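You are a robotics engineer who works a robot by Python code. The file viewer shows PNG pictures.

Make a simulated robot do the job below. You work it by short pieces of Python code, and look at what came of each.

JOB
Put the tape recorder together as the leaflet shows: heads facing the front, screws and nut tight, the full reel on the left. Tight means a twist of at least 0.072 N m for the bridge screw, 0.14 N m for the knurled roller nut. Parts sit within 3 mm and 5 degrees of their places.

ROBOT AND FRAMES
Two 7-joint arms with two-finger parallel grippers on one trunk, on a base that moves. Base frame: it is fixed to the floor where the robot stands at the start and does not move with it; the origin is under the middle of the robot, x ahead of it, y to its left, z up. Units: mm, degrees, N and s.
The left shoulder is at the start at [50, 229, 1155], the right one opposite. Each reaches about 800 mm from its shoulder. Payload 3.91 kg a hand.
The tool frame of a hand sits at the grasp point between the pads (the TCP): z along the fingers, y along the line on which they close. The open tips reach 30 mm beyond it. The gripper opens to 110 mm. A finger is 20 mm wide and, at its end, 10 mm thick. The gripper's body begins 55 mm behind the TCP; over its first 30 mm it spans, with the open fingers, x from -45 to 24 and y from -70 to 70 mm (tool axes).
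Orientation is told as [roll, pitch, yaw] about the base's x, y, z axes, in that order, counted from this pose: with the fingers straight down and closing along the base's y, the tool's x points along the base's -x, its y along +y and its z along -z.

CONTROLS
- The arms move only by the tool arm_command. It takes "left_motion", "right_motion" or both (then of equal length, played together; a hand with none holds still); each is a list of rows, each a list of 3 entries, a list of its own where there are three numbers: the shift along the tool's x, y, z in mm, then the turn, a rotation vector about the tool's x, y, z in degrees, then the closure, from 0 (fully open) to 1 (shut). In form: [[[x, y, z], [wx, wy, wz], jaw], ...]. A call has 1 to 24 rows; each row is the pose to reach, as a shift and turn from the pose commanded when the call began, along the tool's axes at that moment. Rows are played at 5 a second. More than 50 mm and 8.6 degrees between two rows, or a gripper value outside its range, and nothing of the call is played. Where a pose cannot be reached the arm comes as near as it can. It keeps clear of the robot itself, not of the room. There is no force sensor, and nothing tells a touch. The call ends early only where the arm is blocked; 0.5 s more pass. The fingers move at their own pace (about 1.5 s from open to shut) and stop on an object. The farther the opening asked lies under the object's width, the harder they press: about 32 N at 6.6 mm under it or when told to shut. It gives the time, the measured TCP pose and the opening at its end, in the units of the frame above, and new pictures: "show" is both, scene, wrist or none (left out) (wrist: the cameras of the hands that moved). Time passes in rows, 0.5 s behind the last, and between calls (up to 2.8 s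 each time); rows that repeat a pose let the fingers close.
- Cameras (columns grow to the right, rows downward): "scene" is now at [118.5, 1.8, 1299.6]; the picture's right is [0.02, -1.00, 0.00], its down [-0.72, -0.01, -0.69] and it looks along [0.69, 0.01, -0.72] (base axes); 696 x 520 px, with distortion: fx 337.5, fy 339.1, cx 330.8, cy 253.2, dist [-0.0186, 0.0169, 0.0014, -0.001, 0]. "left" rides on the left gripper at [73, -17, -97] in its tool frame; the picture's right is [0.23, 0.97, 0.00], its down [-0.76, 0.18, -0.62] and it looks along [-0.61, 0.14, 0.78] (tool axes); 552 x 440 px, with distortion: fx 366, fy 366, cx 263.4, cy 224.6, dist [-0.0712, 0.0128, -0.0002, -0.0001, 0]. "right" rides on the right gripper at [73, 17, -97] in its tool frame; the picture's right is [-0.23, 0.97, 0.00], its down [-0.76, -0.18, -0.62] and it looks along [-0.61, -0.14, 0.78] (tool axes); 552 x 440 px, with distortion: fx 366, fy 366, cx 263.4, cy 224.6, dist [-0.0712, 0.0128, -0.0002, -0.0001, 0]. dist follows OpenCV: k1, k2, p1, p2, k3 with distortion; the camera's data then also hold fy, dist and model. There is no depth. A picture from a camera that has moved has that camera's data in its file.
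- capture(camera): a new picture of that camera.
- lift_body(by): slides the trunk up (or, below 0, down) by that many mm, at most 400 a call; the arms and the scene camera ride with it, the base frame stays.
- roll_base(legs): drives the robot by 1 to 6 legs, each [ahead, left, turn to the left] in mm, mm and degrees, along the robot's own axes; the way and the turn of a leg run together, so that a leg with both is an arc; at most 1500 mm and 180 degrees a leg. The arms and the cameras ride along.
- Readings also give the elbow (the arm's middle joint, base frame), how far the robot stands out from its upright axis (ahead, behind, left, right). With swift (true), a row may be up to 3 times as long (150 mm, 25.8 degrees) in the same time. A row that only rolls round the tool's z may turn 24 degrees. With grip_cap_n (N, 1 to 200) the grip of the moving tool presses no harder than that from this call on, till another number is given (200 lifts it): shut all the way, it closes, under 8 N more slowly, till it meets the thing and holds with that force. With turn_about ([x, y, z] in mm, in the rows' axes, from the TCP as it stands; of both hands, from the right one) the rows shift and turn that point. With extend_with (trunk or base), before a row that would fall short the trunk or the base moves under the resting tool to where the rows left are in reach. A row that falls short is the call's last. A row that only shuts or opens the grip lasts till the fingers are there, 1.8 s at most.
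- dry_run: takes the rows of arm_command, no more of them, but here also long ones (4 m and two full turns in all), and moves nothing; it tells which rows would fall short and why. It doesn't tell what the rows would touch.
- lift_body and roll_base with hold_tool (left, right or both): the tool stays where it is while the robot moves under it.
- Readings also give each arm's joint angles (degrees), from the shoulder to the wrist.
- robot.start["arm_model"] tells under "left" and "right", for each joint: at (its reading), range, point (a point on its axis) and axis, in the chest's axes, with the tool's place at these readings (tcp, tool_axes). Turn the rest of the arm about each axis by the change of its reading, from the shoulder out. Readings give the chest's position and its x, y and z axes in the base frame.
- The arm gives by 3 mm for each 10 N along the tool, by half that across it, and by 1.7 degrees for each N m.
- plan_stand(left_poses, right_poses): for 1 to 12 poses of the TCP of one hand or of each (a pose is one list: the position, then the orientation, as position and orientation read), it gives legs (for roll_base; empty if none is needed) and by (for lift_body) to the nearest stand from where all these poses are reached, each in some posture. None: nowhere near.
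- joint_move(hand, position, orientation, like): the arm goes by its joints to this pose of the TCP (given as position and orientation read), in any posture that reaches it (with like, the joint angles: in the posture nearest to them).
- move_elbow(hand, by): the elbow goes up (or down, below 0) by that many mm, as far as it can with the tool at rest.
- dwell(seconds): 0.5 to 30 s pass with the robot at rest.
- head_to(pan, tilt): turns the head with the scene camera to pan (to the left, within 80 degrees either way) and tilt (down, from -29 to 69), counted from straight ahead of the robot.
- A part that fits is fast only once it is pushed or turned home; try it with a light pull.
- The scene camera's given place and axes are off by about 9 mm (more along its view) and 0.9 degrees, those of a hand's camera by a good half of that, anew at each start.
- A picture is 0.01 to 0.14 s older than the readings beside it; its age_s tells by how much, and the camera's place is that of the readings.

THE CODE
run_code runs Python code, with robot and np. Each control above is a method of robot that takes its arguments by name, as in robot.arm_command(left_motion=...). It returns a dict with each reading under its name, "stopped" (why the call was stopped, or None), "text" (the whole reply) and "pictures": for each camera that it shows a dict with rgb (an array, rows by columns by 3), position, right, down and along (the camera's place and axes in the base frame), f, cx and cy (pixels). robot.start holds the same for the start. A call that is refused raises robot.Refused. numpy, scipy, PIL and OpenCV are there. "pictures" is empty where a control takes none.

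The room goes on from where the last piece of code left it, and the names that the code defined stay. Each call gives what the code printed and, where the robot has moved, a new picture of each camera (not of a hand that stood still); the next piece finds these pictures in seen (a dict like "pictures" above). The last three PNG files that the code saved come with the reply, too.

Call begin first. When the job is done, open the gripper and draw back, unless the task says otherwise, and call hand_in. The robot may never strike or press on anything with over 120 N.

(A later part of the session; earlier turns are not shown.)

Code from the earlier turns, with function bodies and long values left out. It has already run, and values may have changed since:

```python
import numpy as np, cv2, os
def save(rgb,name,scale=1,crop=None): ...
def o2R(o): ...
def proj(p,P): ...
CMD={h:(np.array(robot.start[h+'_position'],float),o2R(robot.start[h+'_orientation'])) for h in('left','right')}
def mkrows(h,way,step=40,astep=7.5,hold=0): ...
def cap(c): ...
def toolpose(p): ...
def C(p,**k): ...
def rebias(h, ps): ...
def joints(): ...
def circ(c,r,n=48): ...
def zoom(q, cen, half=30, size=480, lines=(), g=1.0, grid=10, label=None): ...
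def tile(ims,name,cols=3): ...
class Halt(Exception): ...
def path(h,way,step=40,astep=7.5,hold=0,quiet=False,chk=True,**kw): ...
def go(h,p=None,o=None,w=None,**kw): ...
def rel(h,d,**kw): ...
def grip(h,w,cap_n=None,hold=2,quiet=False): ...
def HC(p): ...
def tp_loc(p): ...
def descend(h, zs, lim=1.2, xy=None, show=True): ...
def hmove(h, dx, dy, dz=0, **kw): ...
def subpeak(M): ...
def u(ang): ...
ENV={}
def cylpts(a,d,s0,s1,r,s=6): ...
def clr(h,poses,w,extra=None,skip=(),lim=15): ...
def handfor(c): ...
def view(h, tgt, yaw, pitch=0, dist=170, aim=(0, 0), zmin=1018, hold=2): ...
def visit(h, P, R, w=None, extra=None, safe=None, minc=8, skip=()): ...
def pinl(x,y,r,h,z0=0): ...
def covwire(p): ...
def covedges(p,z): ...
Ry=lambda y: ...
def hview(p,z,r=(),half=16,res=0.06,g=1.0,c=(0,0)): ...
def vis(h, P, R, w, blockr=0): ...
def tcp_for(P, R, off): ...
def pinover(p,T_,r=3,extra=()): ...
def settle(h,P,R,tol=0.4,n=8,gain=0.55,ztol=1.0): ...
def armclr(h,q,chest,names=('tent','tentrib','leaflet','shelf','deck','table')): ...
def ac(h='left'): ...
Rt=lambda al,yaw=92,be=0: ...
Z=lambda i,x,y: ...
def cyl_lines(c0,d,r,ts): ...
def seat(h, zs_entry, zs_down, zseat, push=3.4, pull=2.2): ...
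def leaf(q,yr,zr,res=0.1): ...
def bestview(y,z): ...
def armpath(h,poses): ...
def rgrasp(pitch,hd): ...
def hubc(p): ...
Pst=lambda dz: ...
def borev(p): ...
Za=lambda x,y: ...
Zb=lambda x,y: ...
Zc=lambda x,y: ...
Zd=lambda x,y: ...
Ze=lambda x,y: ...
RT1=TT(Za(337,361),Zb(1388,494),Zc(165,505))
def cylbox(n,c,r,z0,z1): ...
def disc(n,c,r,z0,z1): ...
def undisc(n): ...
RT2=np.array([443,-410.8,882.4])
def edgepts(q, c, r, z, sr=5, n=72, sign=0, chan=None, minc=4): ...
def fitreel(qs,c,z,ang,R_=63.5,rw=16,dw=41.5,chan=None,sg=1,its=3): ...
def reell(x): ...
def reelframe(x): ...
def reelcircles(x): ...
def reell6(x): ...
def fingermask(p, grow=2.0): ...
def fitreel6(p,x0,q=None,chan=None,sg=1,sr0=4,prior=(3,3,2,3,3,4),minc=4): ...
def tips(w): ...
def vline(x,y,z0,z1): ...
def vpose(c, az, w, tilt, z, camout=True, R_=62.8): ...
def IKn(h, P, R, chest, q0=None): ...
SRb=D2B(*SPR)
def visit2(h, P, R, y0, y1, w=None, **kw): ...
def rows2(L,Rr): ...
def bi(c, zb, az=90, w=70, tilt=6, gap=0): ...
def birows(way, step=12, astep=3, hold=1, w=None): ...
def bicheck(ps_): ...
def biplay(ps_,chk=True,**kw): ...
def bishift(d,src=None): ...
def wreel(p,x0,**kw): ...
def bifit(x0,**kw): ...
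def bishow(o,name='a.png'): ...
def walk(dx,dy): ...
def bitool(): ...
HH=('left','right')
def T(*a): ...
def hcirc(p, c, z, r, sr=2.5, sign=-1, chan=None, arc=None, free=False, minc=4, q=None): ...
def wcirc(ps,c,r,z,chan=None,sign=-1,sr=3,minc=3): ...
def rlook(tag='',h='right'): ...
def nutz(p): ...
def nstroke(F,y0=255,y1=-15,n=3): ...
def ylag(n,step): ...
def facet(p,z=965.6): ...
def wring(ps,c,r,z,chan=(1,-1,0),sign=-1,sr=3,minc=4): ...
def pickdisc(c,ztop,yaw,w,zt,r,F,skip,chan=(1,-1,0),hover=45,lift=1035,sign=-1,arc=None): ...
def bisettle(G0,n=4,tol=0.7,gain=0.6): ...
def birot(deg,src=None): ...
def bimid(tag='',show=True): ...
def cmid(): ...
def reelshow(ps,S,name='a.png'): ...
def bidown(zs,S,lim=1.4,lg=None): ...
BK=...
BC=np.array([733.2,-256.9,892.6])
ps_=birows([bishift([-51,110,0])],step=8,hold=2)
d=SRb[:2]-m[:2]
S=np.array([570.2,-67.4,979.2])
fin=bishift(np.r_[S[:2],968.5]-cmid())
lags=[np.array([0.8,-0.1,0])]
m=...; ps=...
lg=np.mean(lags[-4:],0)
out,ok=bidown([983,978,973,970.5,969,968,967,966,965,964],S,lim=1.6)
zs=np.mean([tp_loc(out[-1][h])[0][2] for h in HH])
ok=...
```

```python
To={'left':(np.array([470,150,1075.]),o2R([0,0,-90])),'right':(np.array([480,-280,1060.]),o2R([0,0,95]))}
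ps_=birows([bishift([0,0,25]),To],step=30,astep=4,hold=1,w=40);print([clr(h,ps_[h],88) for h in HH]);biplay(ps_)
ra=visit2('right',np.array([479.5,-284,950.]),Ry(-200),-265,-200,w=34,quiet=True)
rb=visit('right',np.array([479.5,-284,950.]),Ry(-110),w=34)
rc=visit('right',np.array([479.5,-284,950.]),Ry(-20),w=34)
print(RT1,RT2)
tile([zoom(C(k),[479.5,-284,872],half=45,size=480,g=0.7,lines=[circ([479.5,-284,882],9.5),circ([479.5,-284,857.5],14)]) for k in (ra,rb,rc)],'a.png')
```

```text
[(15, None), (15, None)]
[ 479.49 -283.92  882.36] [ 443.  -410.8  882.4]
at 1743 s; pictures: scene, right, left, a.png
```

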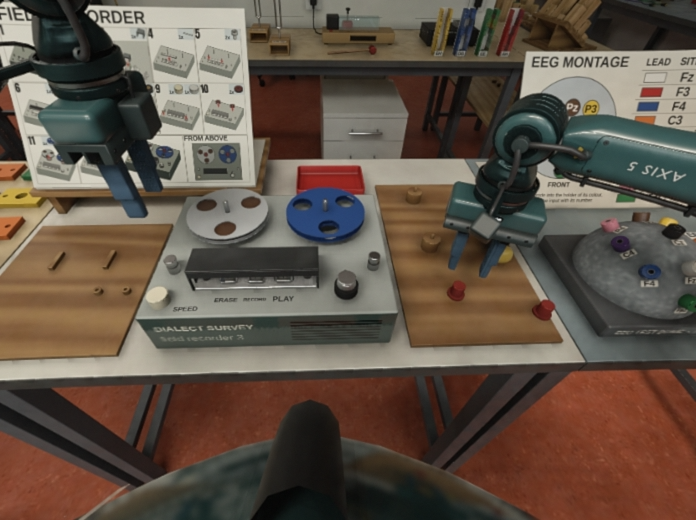

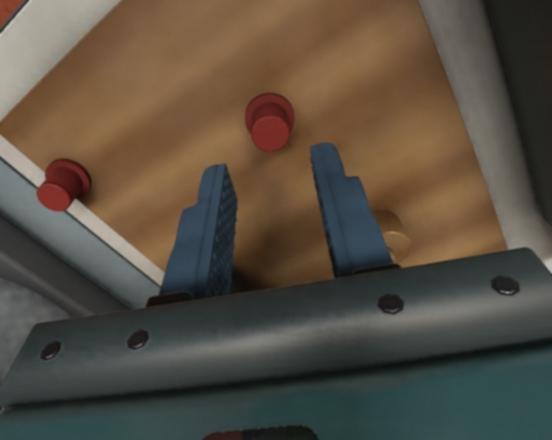

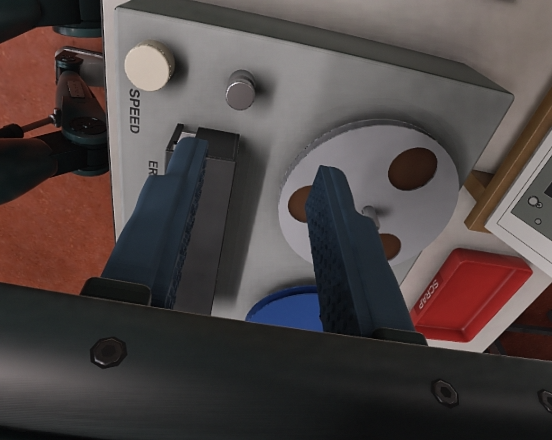

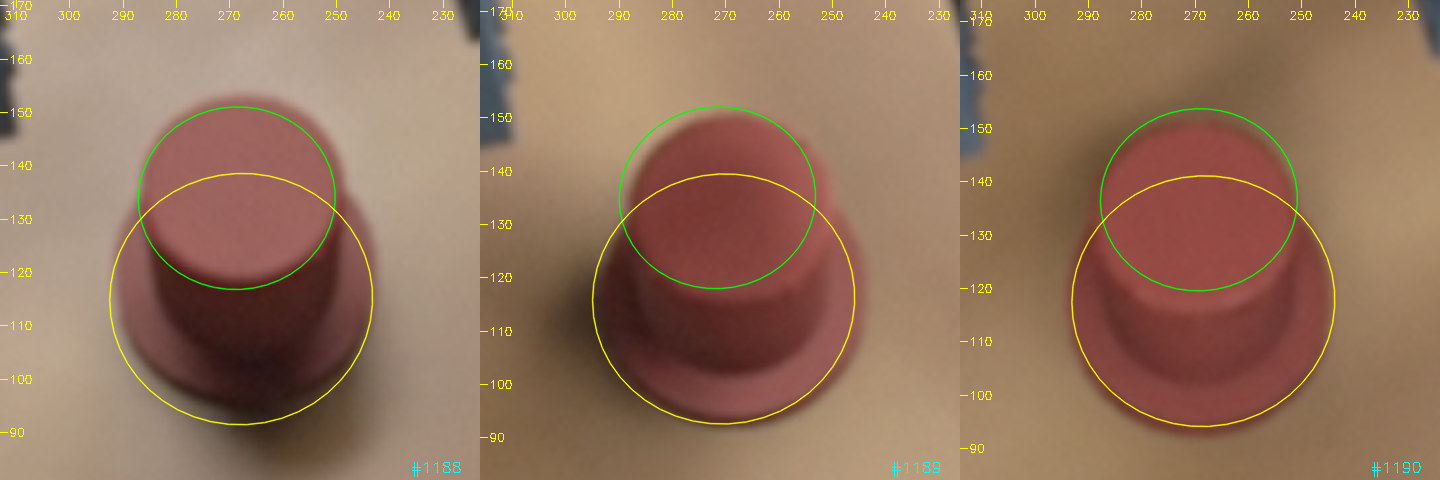

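```python
f=wcirc([ra,rb,rc],[478.3,-284.2],9.7,882,chan=(1,-1,0),sr=2.5,minc=3);print(f);R1=f[0]
def pickret(c,ztop,yaw,r,name):
    k=visit('right',np.r_[c[:2],ztop+50],Ry(yaw),w=34,skip=[name]);zt=ztop+14
    for i in range(6):
        a=toolpose(k)[0];f=hcirc(k,[0,0],ztop-a[2],r,sr=3.5,chan=(1,-1,0),arc=95,minc=3);print(np.round(a,1),f)
        if f[1]>0.35 or np.hypot(*f[0][:2])>5: raise Halt('poor fit')
        if i>1 and np.hypot(*f[0][:2])<0.6 and abs(a[2]-zt)<0.9: break
        g=1 if i==0 else 0.65;dz=(zt+18-a[2]) if i==0 else (zt-a[2])*(1 if i==1 else 0.5)
        hmove('right',g*f[0][0],g*f[0][1],dz,hold=1,quiet=True,step=8);k=cap('right')
    grip('right',0,200,hold=3);k=cap('right');z0=ztop-(a[2]+toolpose(k)[0][2])/2;print(z0,hcirc(k,[0,0],z0,r,chan=(1,-1,0),arc=95,minc=3))
    rel('right',[0,0,8],hold=1,quiet=True,step=4)
    go('right',np.r_[CMD['right'][0][:2],1040],hold=1,quiet=True);k2=cap('right');f=hcirc(k2,[0,0],z0,r,chan=(1,-1,0),arc=95,minc=3);print(f,k2['open']);ENV.pop(name)
    zb=z0-(ztop-857.5)
    tile([zoom(HC(p),[0,0,z0-10],half=55,size=560,g=0.75,lines=[circ([f[0][0],f[0][1],z0],r),circ([f[0][0],f[0][1],zb],14)]) for p in (k,k2)],'a.png');return z0,f[0]
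z0,fR=pickret(R1,R1[2],-20,R1[3],'ret1')
```

```text
(array([ 478.51, -282.77,  880.73,    9.86]), 0.11, 128)
[ 476.7 -283.4  930.9] (array([1.96, 0.52, 9.86]), 0.01, 47)
[ 479.3 -282.   911.8] (array([-0.31, -0.72,  9.86]), 0.09, 47)
[ 479.2 -283.5  895.2] (array([-0.66,  0.18,  9.86]), 0.08, 47)
[ 480.  -282.8  895.6] (array([ 0.05, -0.83,  9.86]), 0.02, 47)
[ 479.2 -282.7  894.8] (array([ 0.29, -0.84,  9.86]), 0.08, 47)
[ 479.3 -283.2  893.6] (array([-0.96,  0.19,  9.86]), 0.08, 47)
right pos [ 478.6 -282.4  895.2] ori [  0.    0.3 -20.1] open 18.7 err [-0.51  1.43 -0.09] t 1749.8 stopped None
-13.872484143070437 (array([-0.48, -0.4 ,  9.86]), 0.07, 23)
(array([-0.76, -0.43,  9.86]), 0.1, 23) 18.7
at 1752 s; pictures: scene, right, a.png
```

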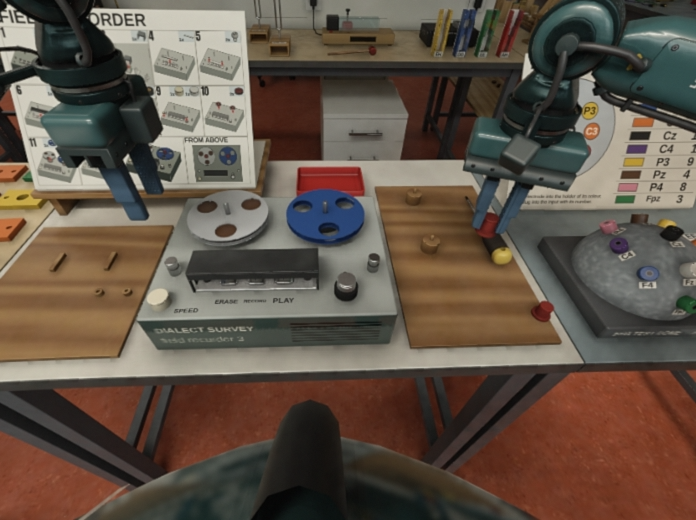

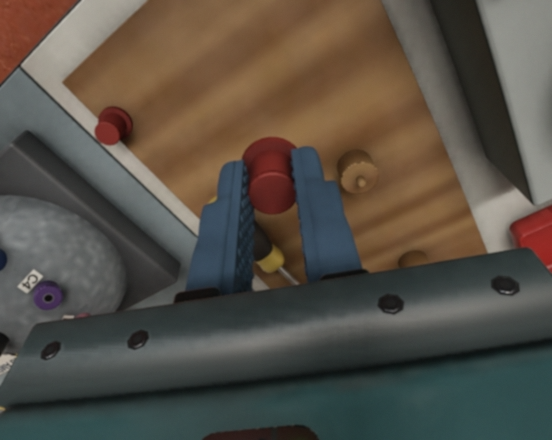

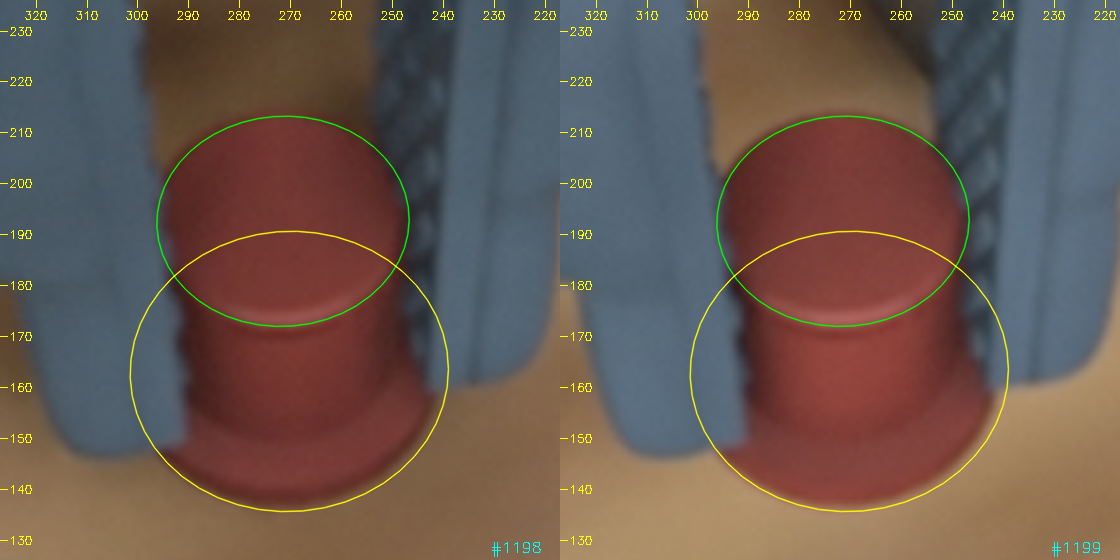

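```python
ret={'ret':np.r_[cylpts([0,0,0],[0,0,1],14,37,10,4),cylpts([0,0,0],[0,0,1],33,37,14,4)]}
def overspindle(S,yaw,off,ang,kw,zend=1020):
    Pt=tcp_for(S,Ry(yaw),off);k=visit('right',np.r_[Pt[:2],1062],Ry(yaw),extra=ret,safe=1040);x0=np.r_[S[:2],958,0,0,ang]
    x,d=wreel(k,x0,**kw);q=C(k)
    im=zoom(q,S-[0,0,10],half=40,size=560,g=0.8,lines=[circ(np.r_[x[:2],x[2]+21.3],3.5),circ(x[:3],4)])
    for i,z in enumerate((1035,1026,zend,zend,zend,zend)):
        e=(Pt[:2]-S[:2])+d[:2]       # how far the TCP has to go in xy
        if i>3 and np.hypot(*e)<0.45: break
        go('right',np.r_[CMD['right'][0][:2]+e*(1 if i==0 else 0.6),z],hold=1,quiet=True,step=12,chk=False);k=cap('right');x,d=wreel(k,x0,**kw)
    print('left to go',np.round((Pt[:2]-S[:2])+d[:2],2),'height over reel',round(-d[2],2))
    tile([im,zoom(C(k),[270,160],half=190,size=560,g=0.8,lines=reell6(x))],'a.png');return k,x
k,xr=overspindle(SRb,0,[-0.4,-0.3],67.9,BK)
```

```text
right reel [570.82 -67.45 954.24   0.43  -2.18  67.88] 0.28 173 | reel-TCP [   0.89   -1.03 -104.15] open 18.7 lag [-0.5  0.7 -3.6]
right reel [570.4  -68.02 955.33   0.14  -0.06  67.7 ] 0.2 160 | reel-TCP [ -0.52  -0.31 -78.34] open 18.7 lag [-0.8  0.2 -1.3]
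right reel [569.69 -67.57 955.13   0.09  -0.15  67.67] 0.18 155 | reel-TCP [ -0.71  -0.44 -70.53] open 18.7 lag [-1.3  0.8 -0.3]
right reel [569.6  -66.57 953.53   0.1   -0.08  67.67] 0.16 152 | reel-TCP [ -0.77  -0.57 -63.72] open 18.7 lag [-1.1  2.  -2.7]
right reel [569.61 -66.63 954.03   0.37  -2.53  67.82] 0.19 151 | reel-TCP [ -0.66  -0.53 -63.23] open 18.7 lag [-1.   2.  -2.7]
left to go [-0.26 -0.23] height over reel 63.23
at 1756 s; pictures: scene, right, a.png
```

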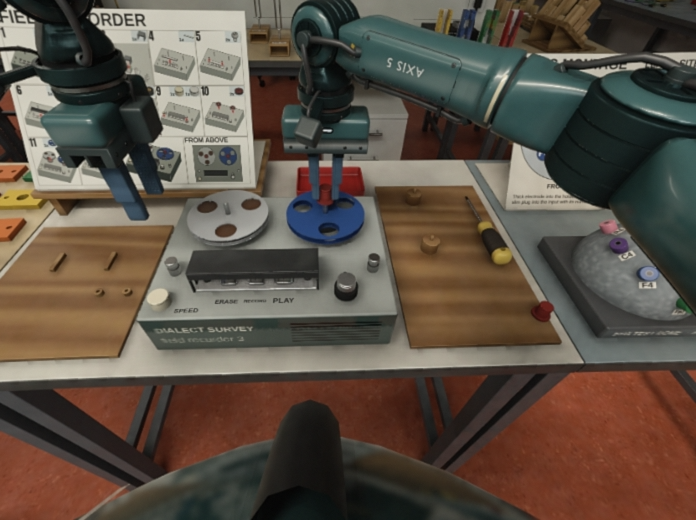

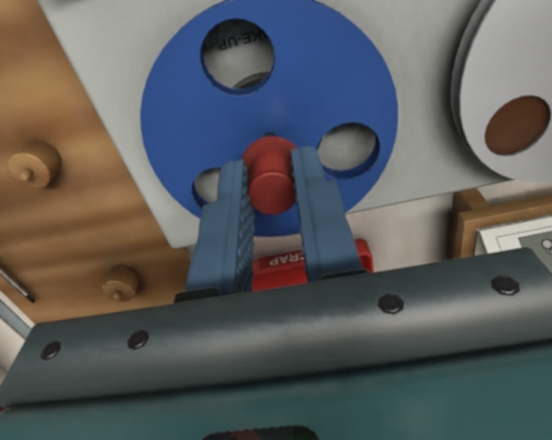

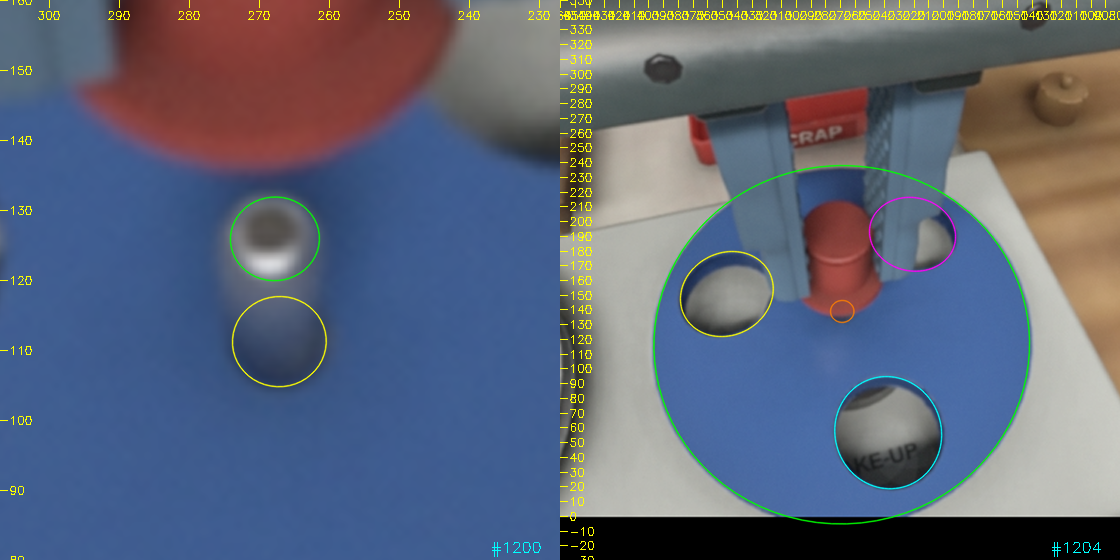

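```python
rel('right',[0.3,-0.4,1.5],hold=1,quiet=True,chk=False);k1=cap('right')
rel('right',[0,0,1.0],hold=1,quiet=True,chk=False);k2=cap('right')
rel('right',[0,0,-1.5],hold=1,quiet=True,chk=False);k3=cap('right')
rebias('right',[k,k1,k2,k3]);print(CMD['right'][0])
go('right',np.r_[CMD['right'][0][:2]*0.5+0.5*np.array([570.6,-67.1]),1018],hold=1,quiet=True,chk=False)
ps_=descend('right',[1016.5,1015,1013.5,1012,1010],lim=2.0)
if tp_loc(ps_[-1])[0][2]-CMD['right'][0][2]<2:
    ps_+=descend('right',[1006,1002,999,997,995.5,994,992.5,991,990,989],lim=4.6)
tile([zoom(HC(p),[0,0,-30],half=60,size=360,g=0.8) for p in ps_[::2]+ps_[-1:]],'a.png',4)
```

```text
rebias [-0.65  1.24 -0.91] [ 0.06 -0.04  0.24]
[ 570.92  -67.3  1020.09]
 z cmd 1016.5 at [ 571.63  -67.53 1016.82] err [ 0.87 -0.33  0.32] ori [ 0.07 -0.05  0.26] w 0 open 18.7
 z cmd 1015.0 at [ 571.07  -67.23 1014.41] err [ 0.31 -0.03 -0.59] ori [ 0.05 -0.03  0.28] w 0 open 18.7
 z cmd 1013.5 at [ 570.98  -68.1  1014.14] err [ 0.22 -0.9   0.64] ori [0.09 0.07 0.28] w 0 open 18.7
 z cmd 1012.0 at [ 571.14  -67.46 1014.44] err [ 0.38 -0.26  2.44] ori [0.17 0.06 0.3 ] w 0 open 18.7
 held up
at 1761 s; pictures: scene, right, a.png
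```

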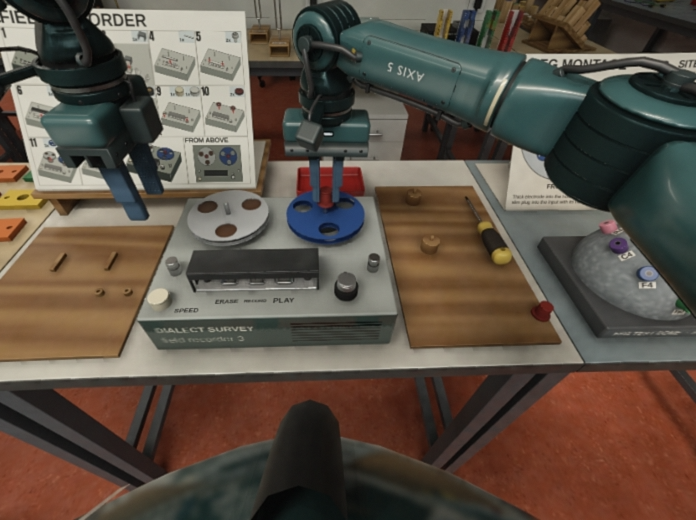

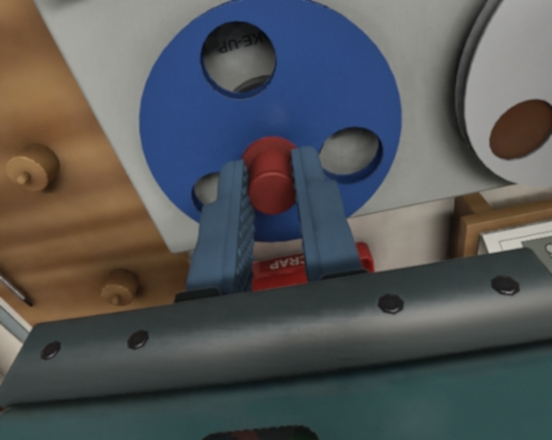

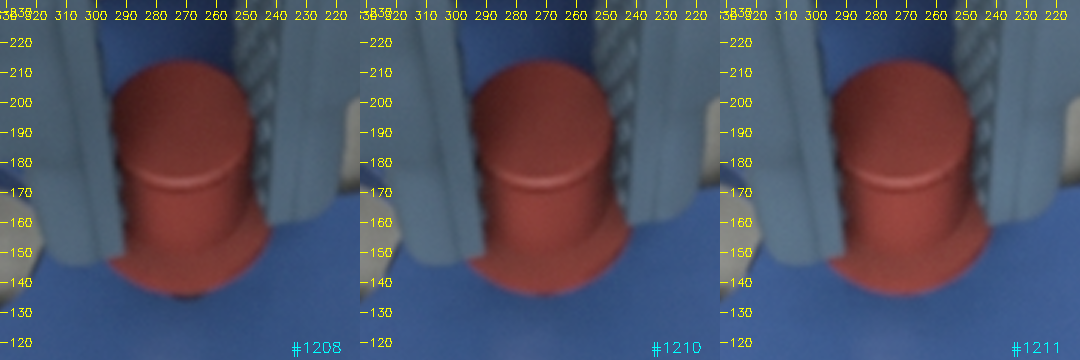

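```python
go('right',np.r_[CMD['right'][0][:2],1019],hold=1,quiet=True,chk=False)
PLv,RLv=np.array([575,50,1005.]),o2R([0,-40,-90])
way=[(PLv+[0,30,40],RLv,100),(PLv,RLv,100)];ps_=mkrows('left',[(a,b,None) for a,b,c in way],step=10);c_=clr('left',ps_,100,lim=30);ca=armpath('left',ps_);print(c_,ca)
if c_[0]>10 and ca[0]>30:
    path('left',way,hold=2);p=cap('left');k=cap('right');a=toolpose(k)[0];print(a)
    save(zoom(C(p),SRb,half=40,size=800,g=0.7,lines=[circ(SRb,3.5),circ(np.r_[SRb[:2],957.8],3.5),circ(a+[-0.4,-0.3,-37.1],14)]),'a.png')
```

```text
(16.1, ('finger', 'full2')) (125, 'wrist', 'deck', 17)
left pos [ 574.6   50.5 1003.9] ori [ -0.1 -40.2 -89.9] open 100.0 err [-0.4  0.5 -1.1] t 1763.3 stopped None
[ 572.56  -67.96 1019.15]
at 1763 s; pictures: scene, right, left, a.png
```

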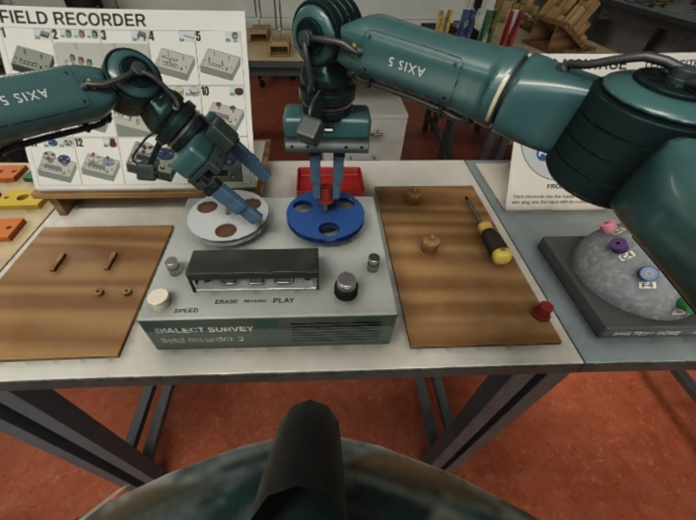

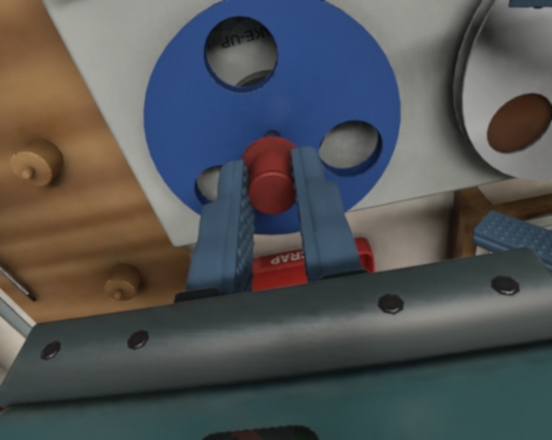

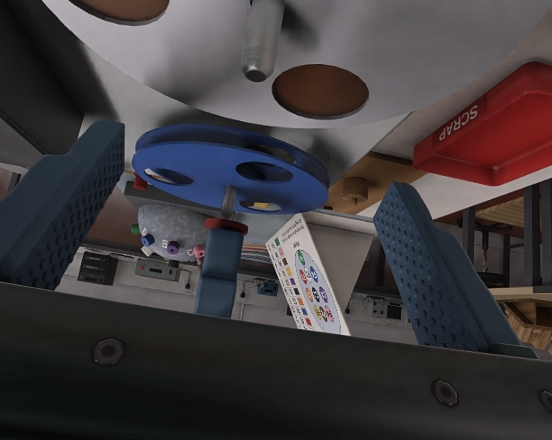

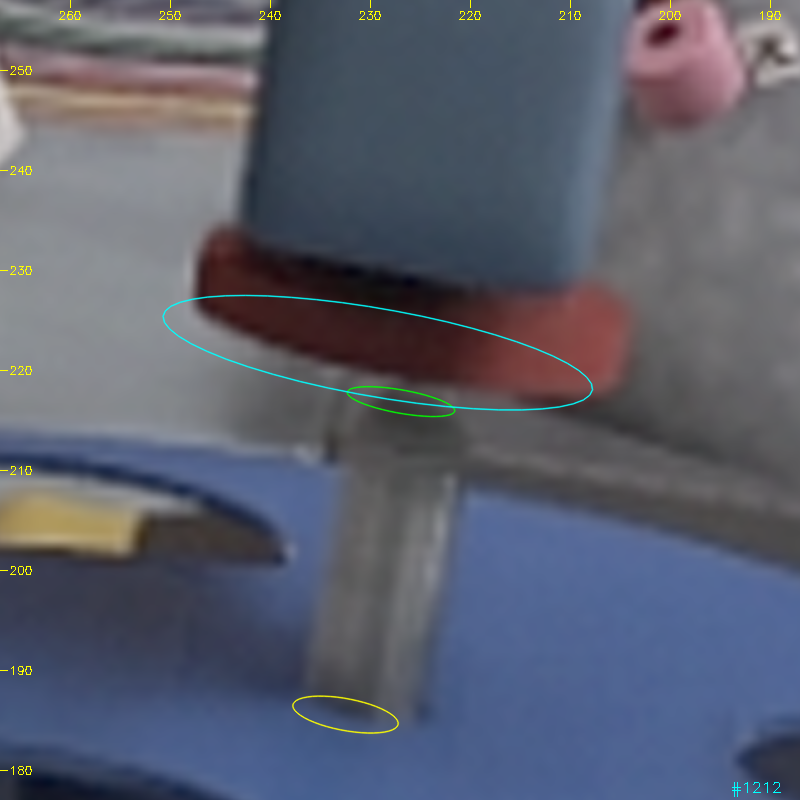

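```python
go('right',np.r_[CMD['right'][0][:2]+[-0.8,0],1024],hold=2,quiet=True,chk=False);p=cap('left');k=cap('right');a=toolpose(k)[0];print(a)
ax=lambda z:circ([-0.4,-0.3,z],3.75)
tile([zoom(C(p),SRb,half=35,size=700,g=0.7,grid=5),zoom(HC(k),[0,0,-52],half=35,size=700,g=0.7,grid=5,lines=[ax(957.8-a[2]),circ([-0.4,-0.3,-36.5],13.7)])],'a.png')
```

```text
[ 570.69  -68.43 1025.15]
at 1764 s; pictures: scene, right, a.png
```

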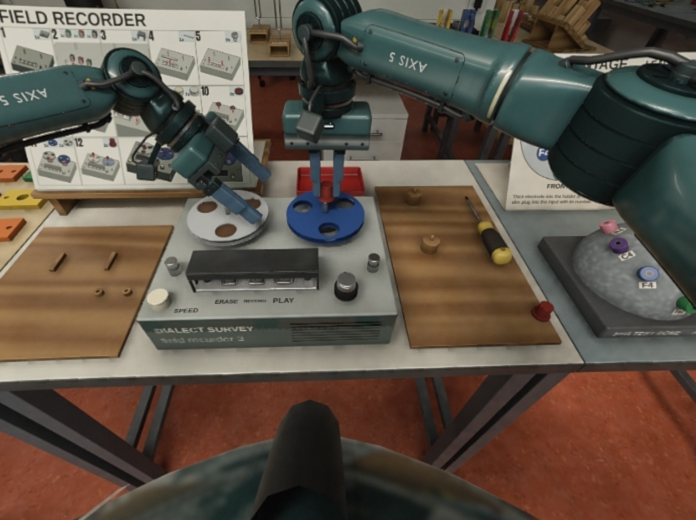

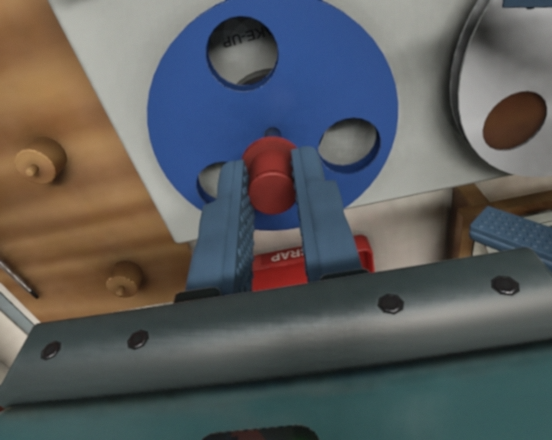

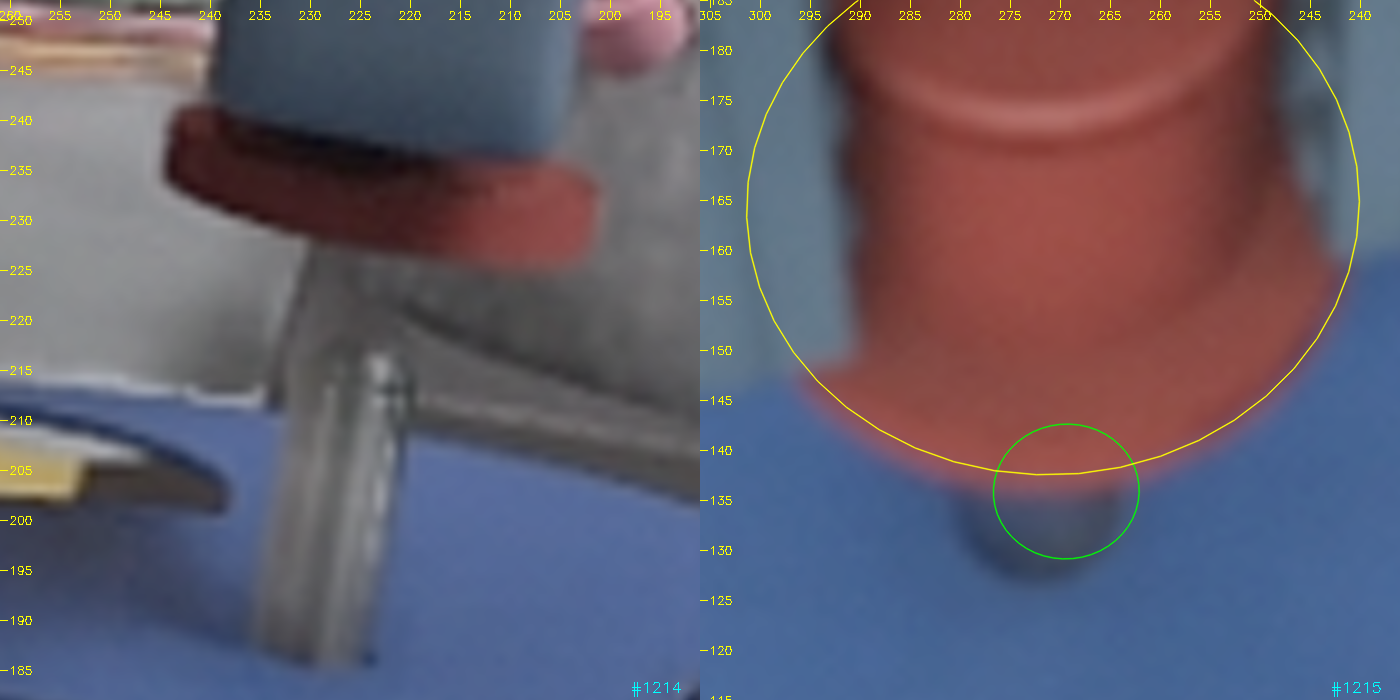

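```python
def both(z,dxy=(0,0)):
    go('right',np.r_[CMD['right'][0][:2]+dxy,z],hold=1,quiet=True,chk=False,step=4);p=cap('left');k=cap('right');a=toolpose(k)[0];print(z,np.round(a,2),'lag',np.round(a-CMD['right'][0],2),k['open']);return p,k,a
L_=[both(1020,(0,1.1)),both(1017),both(1015),both(1013.5),both(1012),both(1010.5)]
tile([zoom(C(p),SRb,half=30,size=400,g=0.7) for p,k,a in L_],'a.png',3)
```

```text
1020 [ 571.16  -67.17 1019.9 ] lag [ 1.2  -1.07 -0.1 ] 18.7
1017 [ 568.76  -67.46 1016.75] lag [-1.2  -1.35 -0.25] 18.7
1015 [ 569.43  -67.07 1016.58] lag [-0.53 -0.97  1.58] 18.7
1013.5 [ 569.93  -67.34 1014.37] lag [-0.03 -1.24  0.87] 18.7
1012 [ 569.79  -67.33 1011.64] lag [-0.17 -1.23 -0.36] 18.7
1010.5 [ 570.73  -66.83 1010.68] lag [ 0.77 -0.73  0.18] 18.7
at 1767 s; pictures: scene, right, a.png
```

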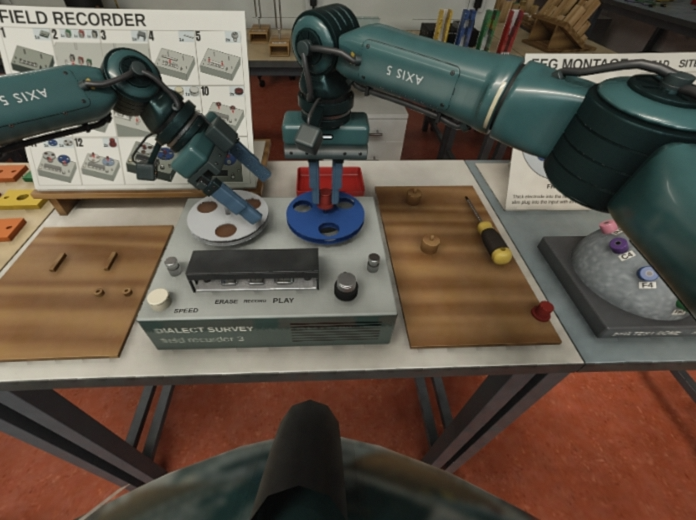

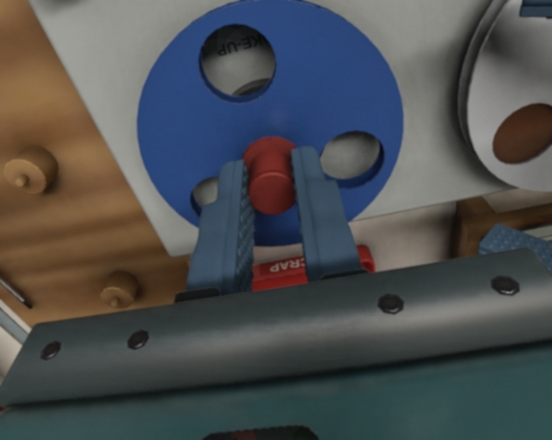

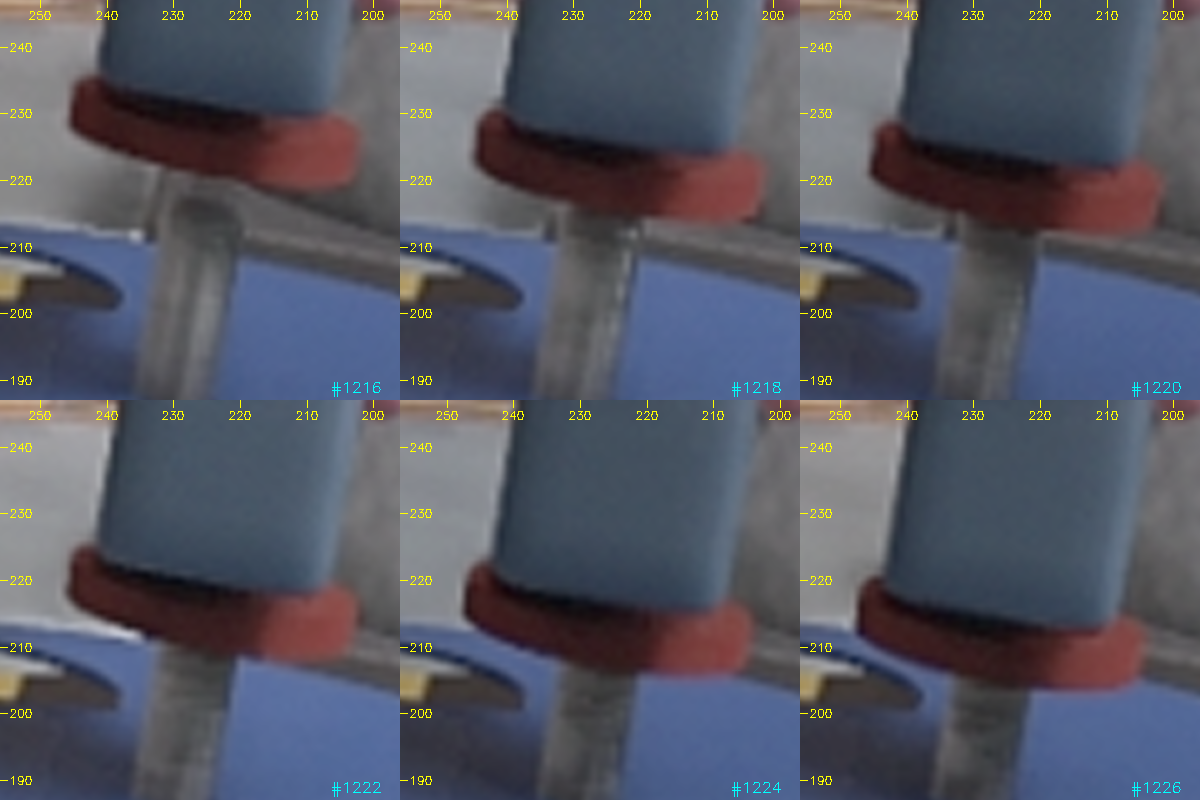

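```python
def flz(p,S):
    # height of the lowest red pixel row near the spindle axis, from the side camera
    q=C(p);zs=np.arange(950,990,0.05);d=(np.array(q['position'])-S)[:2];d/=np.linalg.norm(d);out=[]
    for s_ in (-5,0,5):
        xy=S[:2]+d*np.sqrt(13.7**2-s_**2)+s_*np.array([-d[1],d[0]]);uv=proj(q,np.c_[np.tile(xy,(len(zs),1)),zs]).astype(np.float32)
        im=p['rgb'].astype(np.float32);r=cv2.remap(im[...,0]/(im.sum(2)+1),uv[None,:,0],uv[None,:,1],cv2.INTER_LINEAR)[0];out.append(zs[np.argmax(r>0.41)])
    return round(float(np.mean(out)),2)
def pushhome(S,zs,lim=4.5,z0=None):
    L_=[]
    for z in zs:
        p,k,a=both(z);f=flz(p,S);L_.append((p,k,a,f));print('    flange',f,'flange-cmd %.2f'%(f-z))
        if z0 is not None and f-z-z0>lim: print('held up');break
    return L_
ref=np.mean([flz(p,SRb)-z for (p,k,a),z in zip(L_[3:],(1013.5,1012,1010.5))]);print('ref',ref)
L2=pushhome(SRb,[1006,1002,999,997,995.5,994,992.5,991.5,990.5,989.5,988.5],z0=ref)
zs=L2[-1][3]-ref;print('seat z',zs)
L3=pushhome(SRb,[zs,zs+1.3,zs+2.5,zs])
tile([zoom(C(p),SRb-[0,0,12],half=35,size=400,g=0.7) for p,k,a,f in (L2[2],L2[-3],L2[-1],L3[0],L3[2],L3[3])],'a.png',3)
```

```text
ref -35.866666666666674
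1006 [ 570.16  -67.61 1006.61] lag [ 0.2  -1.51  0.61] 18.7
    flange 970.67 flange-cmd -35.33
1002 [ 570.01  -66.75 1002.1 ] lag [ 0.05 -0.65  0.1 ] 18.7
    flange 966.1 flange-cmd -35.90
999 [ 570.06  -66.82 1000.06] lag [ 0.1  -0.72  1.06] 18.7
    flange 964.0 flange-cmd -35.00
997 [570.17 -67.35 998.63] lag [ 0.21 -1.25  1.63] 18.7
    flange 962.33 flange-cmd -34.67
995.5 [570.4  -66.58 995.58] lag [ 0.44 -0.48  0.08] 18.7
    flange 960.7 flange-cmd -34.80
994 [570.37 -66.56 995.58] lag [ 0.41 -0.46  1.58] 18.7
    flange 957.08 flange-cmd -36.92
992.5 [569.83 -66.3  995.66] lag [-0.13 -0.2   3.16] 18.7
    flange 961.0 flange-cmd -31.50
991.5 [569.79 -66.27 995.62] lag [-0.17 -0.17  4.12] 18.7
    flange 960.85 flange-cmd -30.65
held up
seat z 996.7166666666667
996.7166666666667 [569.86 -66.19 995.62] lag [-0.1  -0.09 -1.1 ] 18.7
    flange 960.62 flange-cmd -36.10
998.0166666666667 [569.85 -67.1  996.27] lag [-0.11 -0.99 -1.75] 18.7
    flange 960.0 flange-cmd -38.02
999.2166666666667 [570.22 -66.18 999.93] lag [ 0.26 -0.08  0.71] 18.7
    flange 963.28 flange-cmd -35.94
996.7166666666667 [570.07 -66.4  997.91] lag [ 0.1 -0.3  1.2] 18.7
    flange 960.98 flange-cmd -35.74
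at 1774 s; pictures: scene, right, a.png
```

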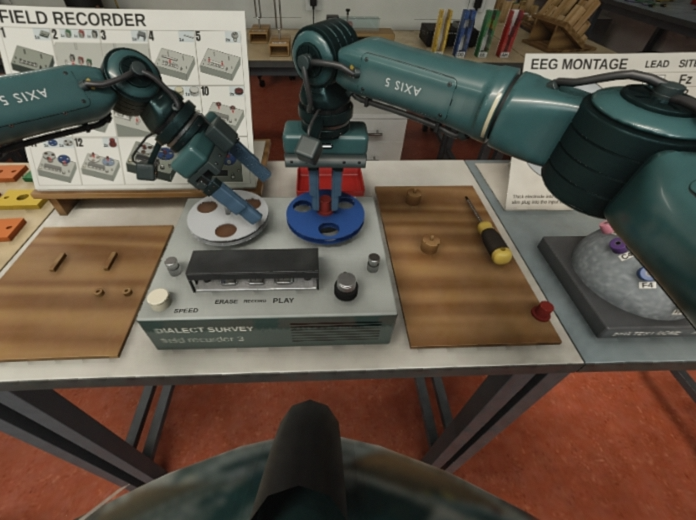

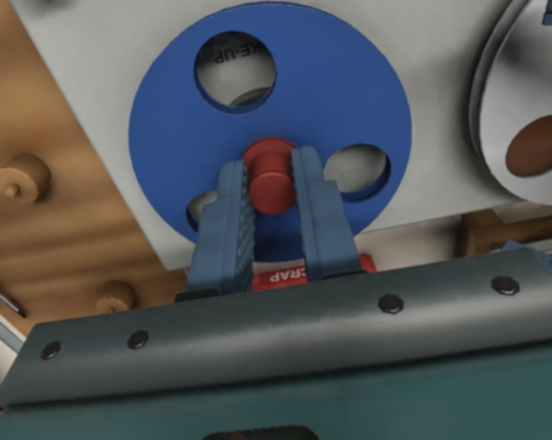

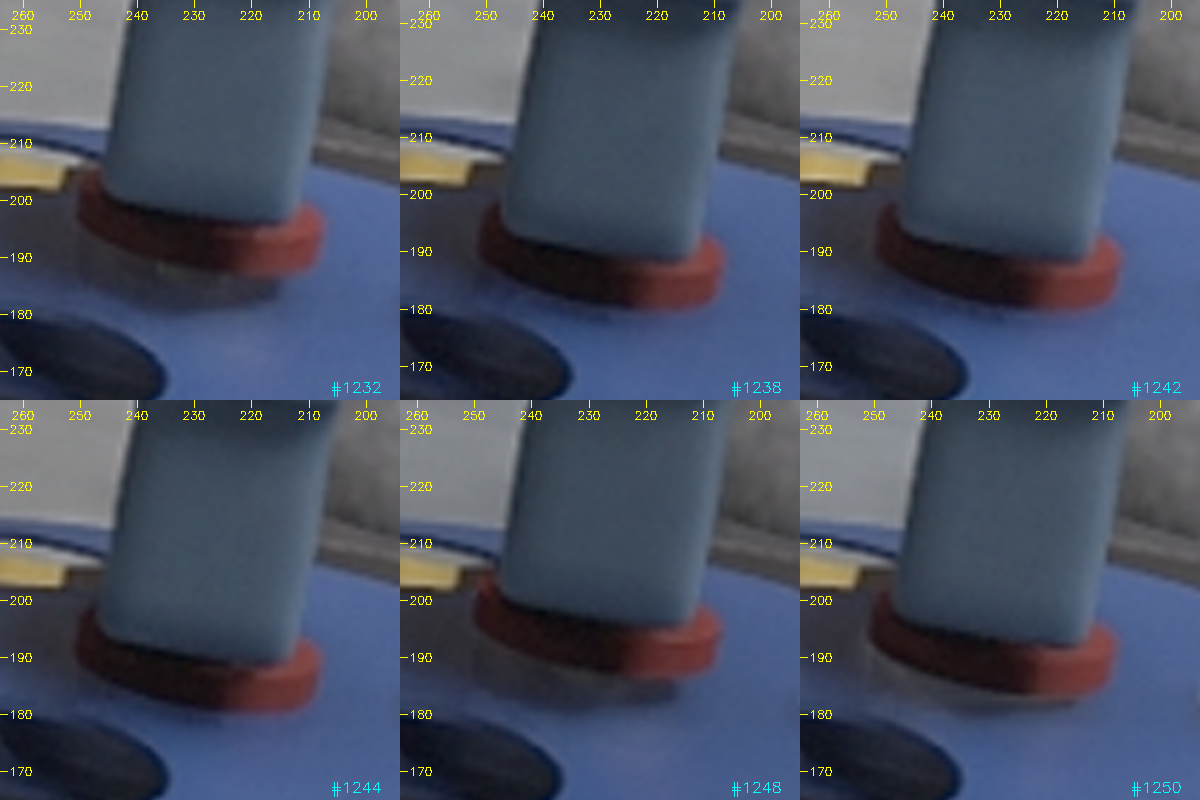

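```python
L4=pushhome(SRb,[995,993,991.5,991,994,995.6,997.1,995.3])
tile([zoom(C(p),SRb-[0,0,12],half=35,size=400,g=0.7) for p,k,a,f in (L4[3],L4[5],L4[6])],'a.png',3)
```

```text
995 [570.35 -66.51 995.04] lag [ 0.39 -0.41  0.04] 18.7
    flange 960.83 flange-cmd -34.17
993 [569.66 -67.06 994.33] lag [-0.3  -0.96  1.33] 18.7
    flange 960.8 flange-cmd -32.20
991.5 [569.67 -67.08 994.38] lag [-0.29 -0.98  2.88] 18.7
    flange 953.1 flange-cmd -38.40
991 [569.66 -67.03 994.34] lag [-0.3  -0.93  3.34] 18.7
    flange 956.68 flange-cmd -34.32
994 [569.69 -67.03 994.37] lag [-0.27 -0.93  0.37] 18.7
    flange 960.58 flange-cmd -33.42
995.6 [569.54 -66.1  995.66] lag [-0.42  0.    0.06] 18.7
    flange 957.12 flange-cmd -38.48
997.1 [570.67 -67.13 996.31] lag [ 0.71 -1.03 -0.79] 18.7
    flange 961.12 flange-cmd -35.98
995.3 [570.82 -67.04 996.59] lag [ 0.86 -0.94  1.29] 18.7
    flange 960.82 flange-cmd -34.48
at 1778 s; pictures: scene, a.png
```

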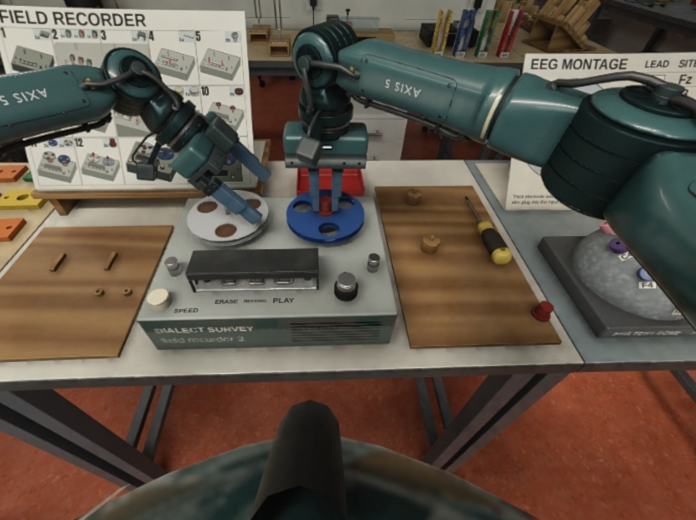

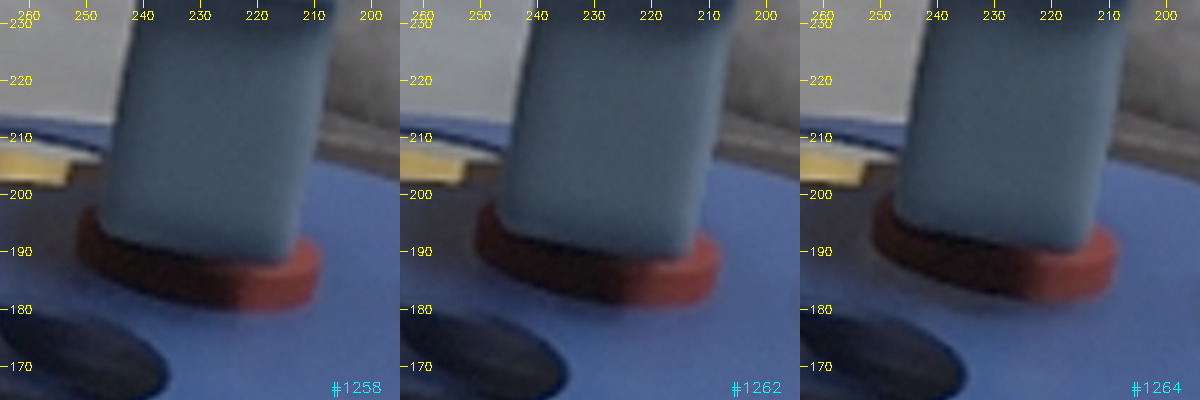

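```python
def patchshift(p0,p1,box_,s=12):
    x0_,y0_,x1_,y1_=box_;up=lambda a:cv2.resize(a.astype(np.float32),None,fx=4,fy=4,interpolation=cv2.INTER_CUBIC)
    Tm=up(p0['rgb'][y0_:y1_,x0_:x1_]);I=up(p1['rgb'][y0_-s:y1_+s,x0_-s:x1_+s]);M=cv2.matchTemplate(I,Tm,cv2.TM_CCOEFF_NORMED);c,r,mx=subpeak(M)
    return np.array([c/4-s,r/4-s]),mx
p0=L2[-1][0]
def rise(p,p0=p0,fb=(205,184,254,200),rb=(236,160,296,181),sc=0.63):
    a,m1=patchshift(p0,p,fb);b,m2=patchshift(p0,p,rb,4);return round((a[1]-b[1])*sc,2),round(m1,2),round(m2,2)
for p,k,a,f in L2[2:]+L3+L4: print(round(k['cmd'][0][2],1),rise(p))
```

```text
999.0 (np.float32(3.99), 0.98, 0.98)
997.0 (np.float32(2.47), 0.99, 0.98)
995.5 (np.float32(0.02), 1.0, 0.99)
994.0 (np.float32(-0.01), 1.0, 0.99)
992.5 (np.float32(-0.02), 1.0, 0.99)
991.5 (np.float32(0.0), 1.0, 1.0)
996.7 (np.float32(-0.1), 1.0, 0.99)
998.0 (np.float32(-0.06), 1.0, 0.99)
999.2 (np.float32(3.87), 0.98, 0.99)
996.7 (np.float32(2.05), 0.99, 0.99)
995.0 (np.float32(0.27), 1.0, 0.99)
993.0 (np.float32(-0.23), 1.0, 1.0)
991.5 (np.float32(-0.3), 1.0, 0.99)
991.0 (np.float32(-0.32), 1.0, 0.99)
994.0 (np.float32(-0.3), 1.0, 0.99)
995.6 (np.float32(0.09), 1.0, 0.99)
997.1 (np.float32(1.16), 1.0, 0.99)
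995.3 (np.float32(0.87), 1.0, 0.99)
at 1778 s; pictures: none, as the robot has not moved
```

```python
def step(z,dxy=(0,0),**kw):
    p,k,a=both(z,dxy);r=rise(p,**kw) if z<1001 else None
    if r: print('     rise',*[float(v) for v in r])
    return p,k,a,r
L5=[step(z) for z in (1003,1012,1024)]
robot.dwell(seconds=1.0)
L5+=[step(z) for z in (1018,1015.5,1013.5,1011.5)]
if L5[-1][2][2]-1011.5<1.8:
    L5+=[step(z) for z in (1006,1001,998,996,994.5,993,991.5,994,995.3,996.3,995)]
```

```text
1003 [ 570.75  -66.15 1003.31] lag [ 0.79 -0.05  0.31] 18.7
1012 [ 570.48  -67.62 1012.49] lag [ 0.52 -1.52  0.49] 18.7
1024 [ 569.74  -67.81 1023.48] lag [-0.22 -1.71 -0.52] 18.7
1018 [ 570.33  -67.02 1018.74] lag [ 0.37 -0.92  0.74] 18.7
1015.5 [ 570.49  -65.94 1016.3 ] lag [0.53 0.17 0.8 ] 18.7
1013.5 [ 570.55  -66.72 1013.33] lag [ 0.59 -0.62 -0.17] 18.7
1011.5 [ 569.96  -67.17 1011.14] lag [ 0.   -1.07 -0.36] 18.7
1006 [ 570.35  -66.98 1007.23] lag [ 0.39 -0.88  1.23] 18.7
1001 [ 570.34  -66.62 1001.7 ] lag [ 0.38 -0.52  0.7 ] 18.7
998 [569.32 -67.26 998.47] lag [-0.64 -1.16  0.47] 18.7
     rise 3.390000104904175 0.99 0.98
996 [570.18 -67.75 996.59] lag [ 0.22 -1.65  0.59] 18.7
     rise 1.6200000047683716 0.99 0.99
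994.5 [569.56 -66.44 996.15] lag [-0.4  -0.33  1.65] 18.7
     rise -0.05000000074505806 1.0 0.99
993 [569.54 -66.56 996.11] lag [-0.42 -0.46  3.11] 18.7
     rise -0.05999999865889549 1.0 0.99
991.5 [569.54 -66.49 996.12] lag [-0.42 -0.39  4.62] 18.7
     rise -0.05000000074505806 1.0 0.99
994 [569.58 -66.45 996.06] lag [-0.38 -0.35  2.06] 18.7
     rise -0.10000000149011612 1.0 0.99
995.3 [569.61 -66.45 996.07] lag [-0.35 -0.35  0.77] 18.7
     rise -0.07999999821186066 1.0 0.99
996.3 [569.65 -66.5  996.06] lag [-0.31 -0.4  -0.24] 18.7
     rise -0.07999999821186066 1.0 0.99
995 [569.66 -66.44 996.09] lag [-0.3  -0.34  1.09] 18.7
     rise -0.019999999552965164 1.0 0.99
at 1790 s; pictures: scene
```

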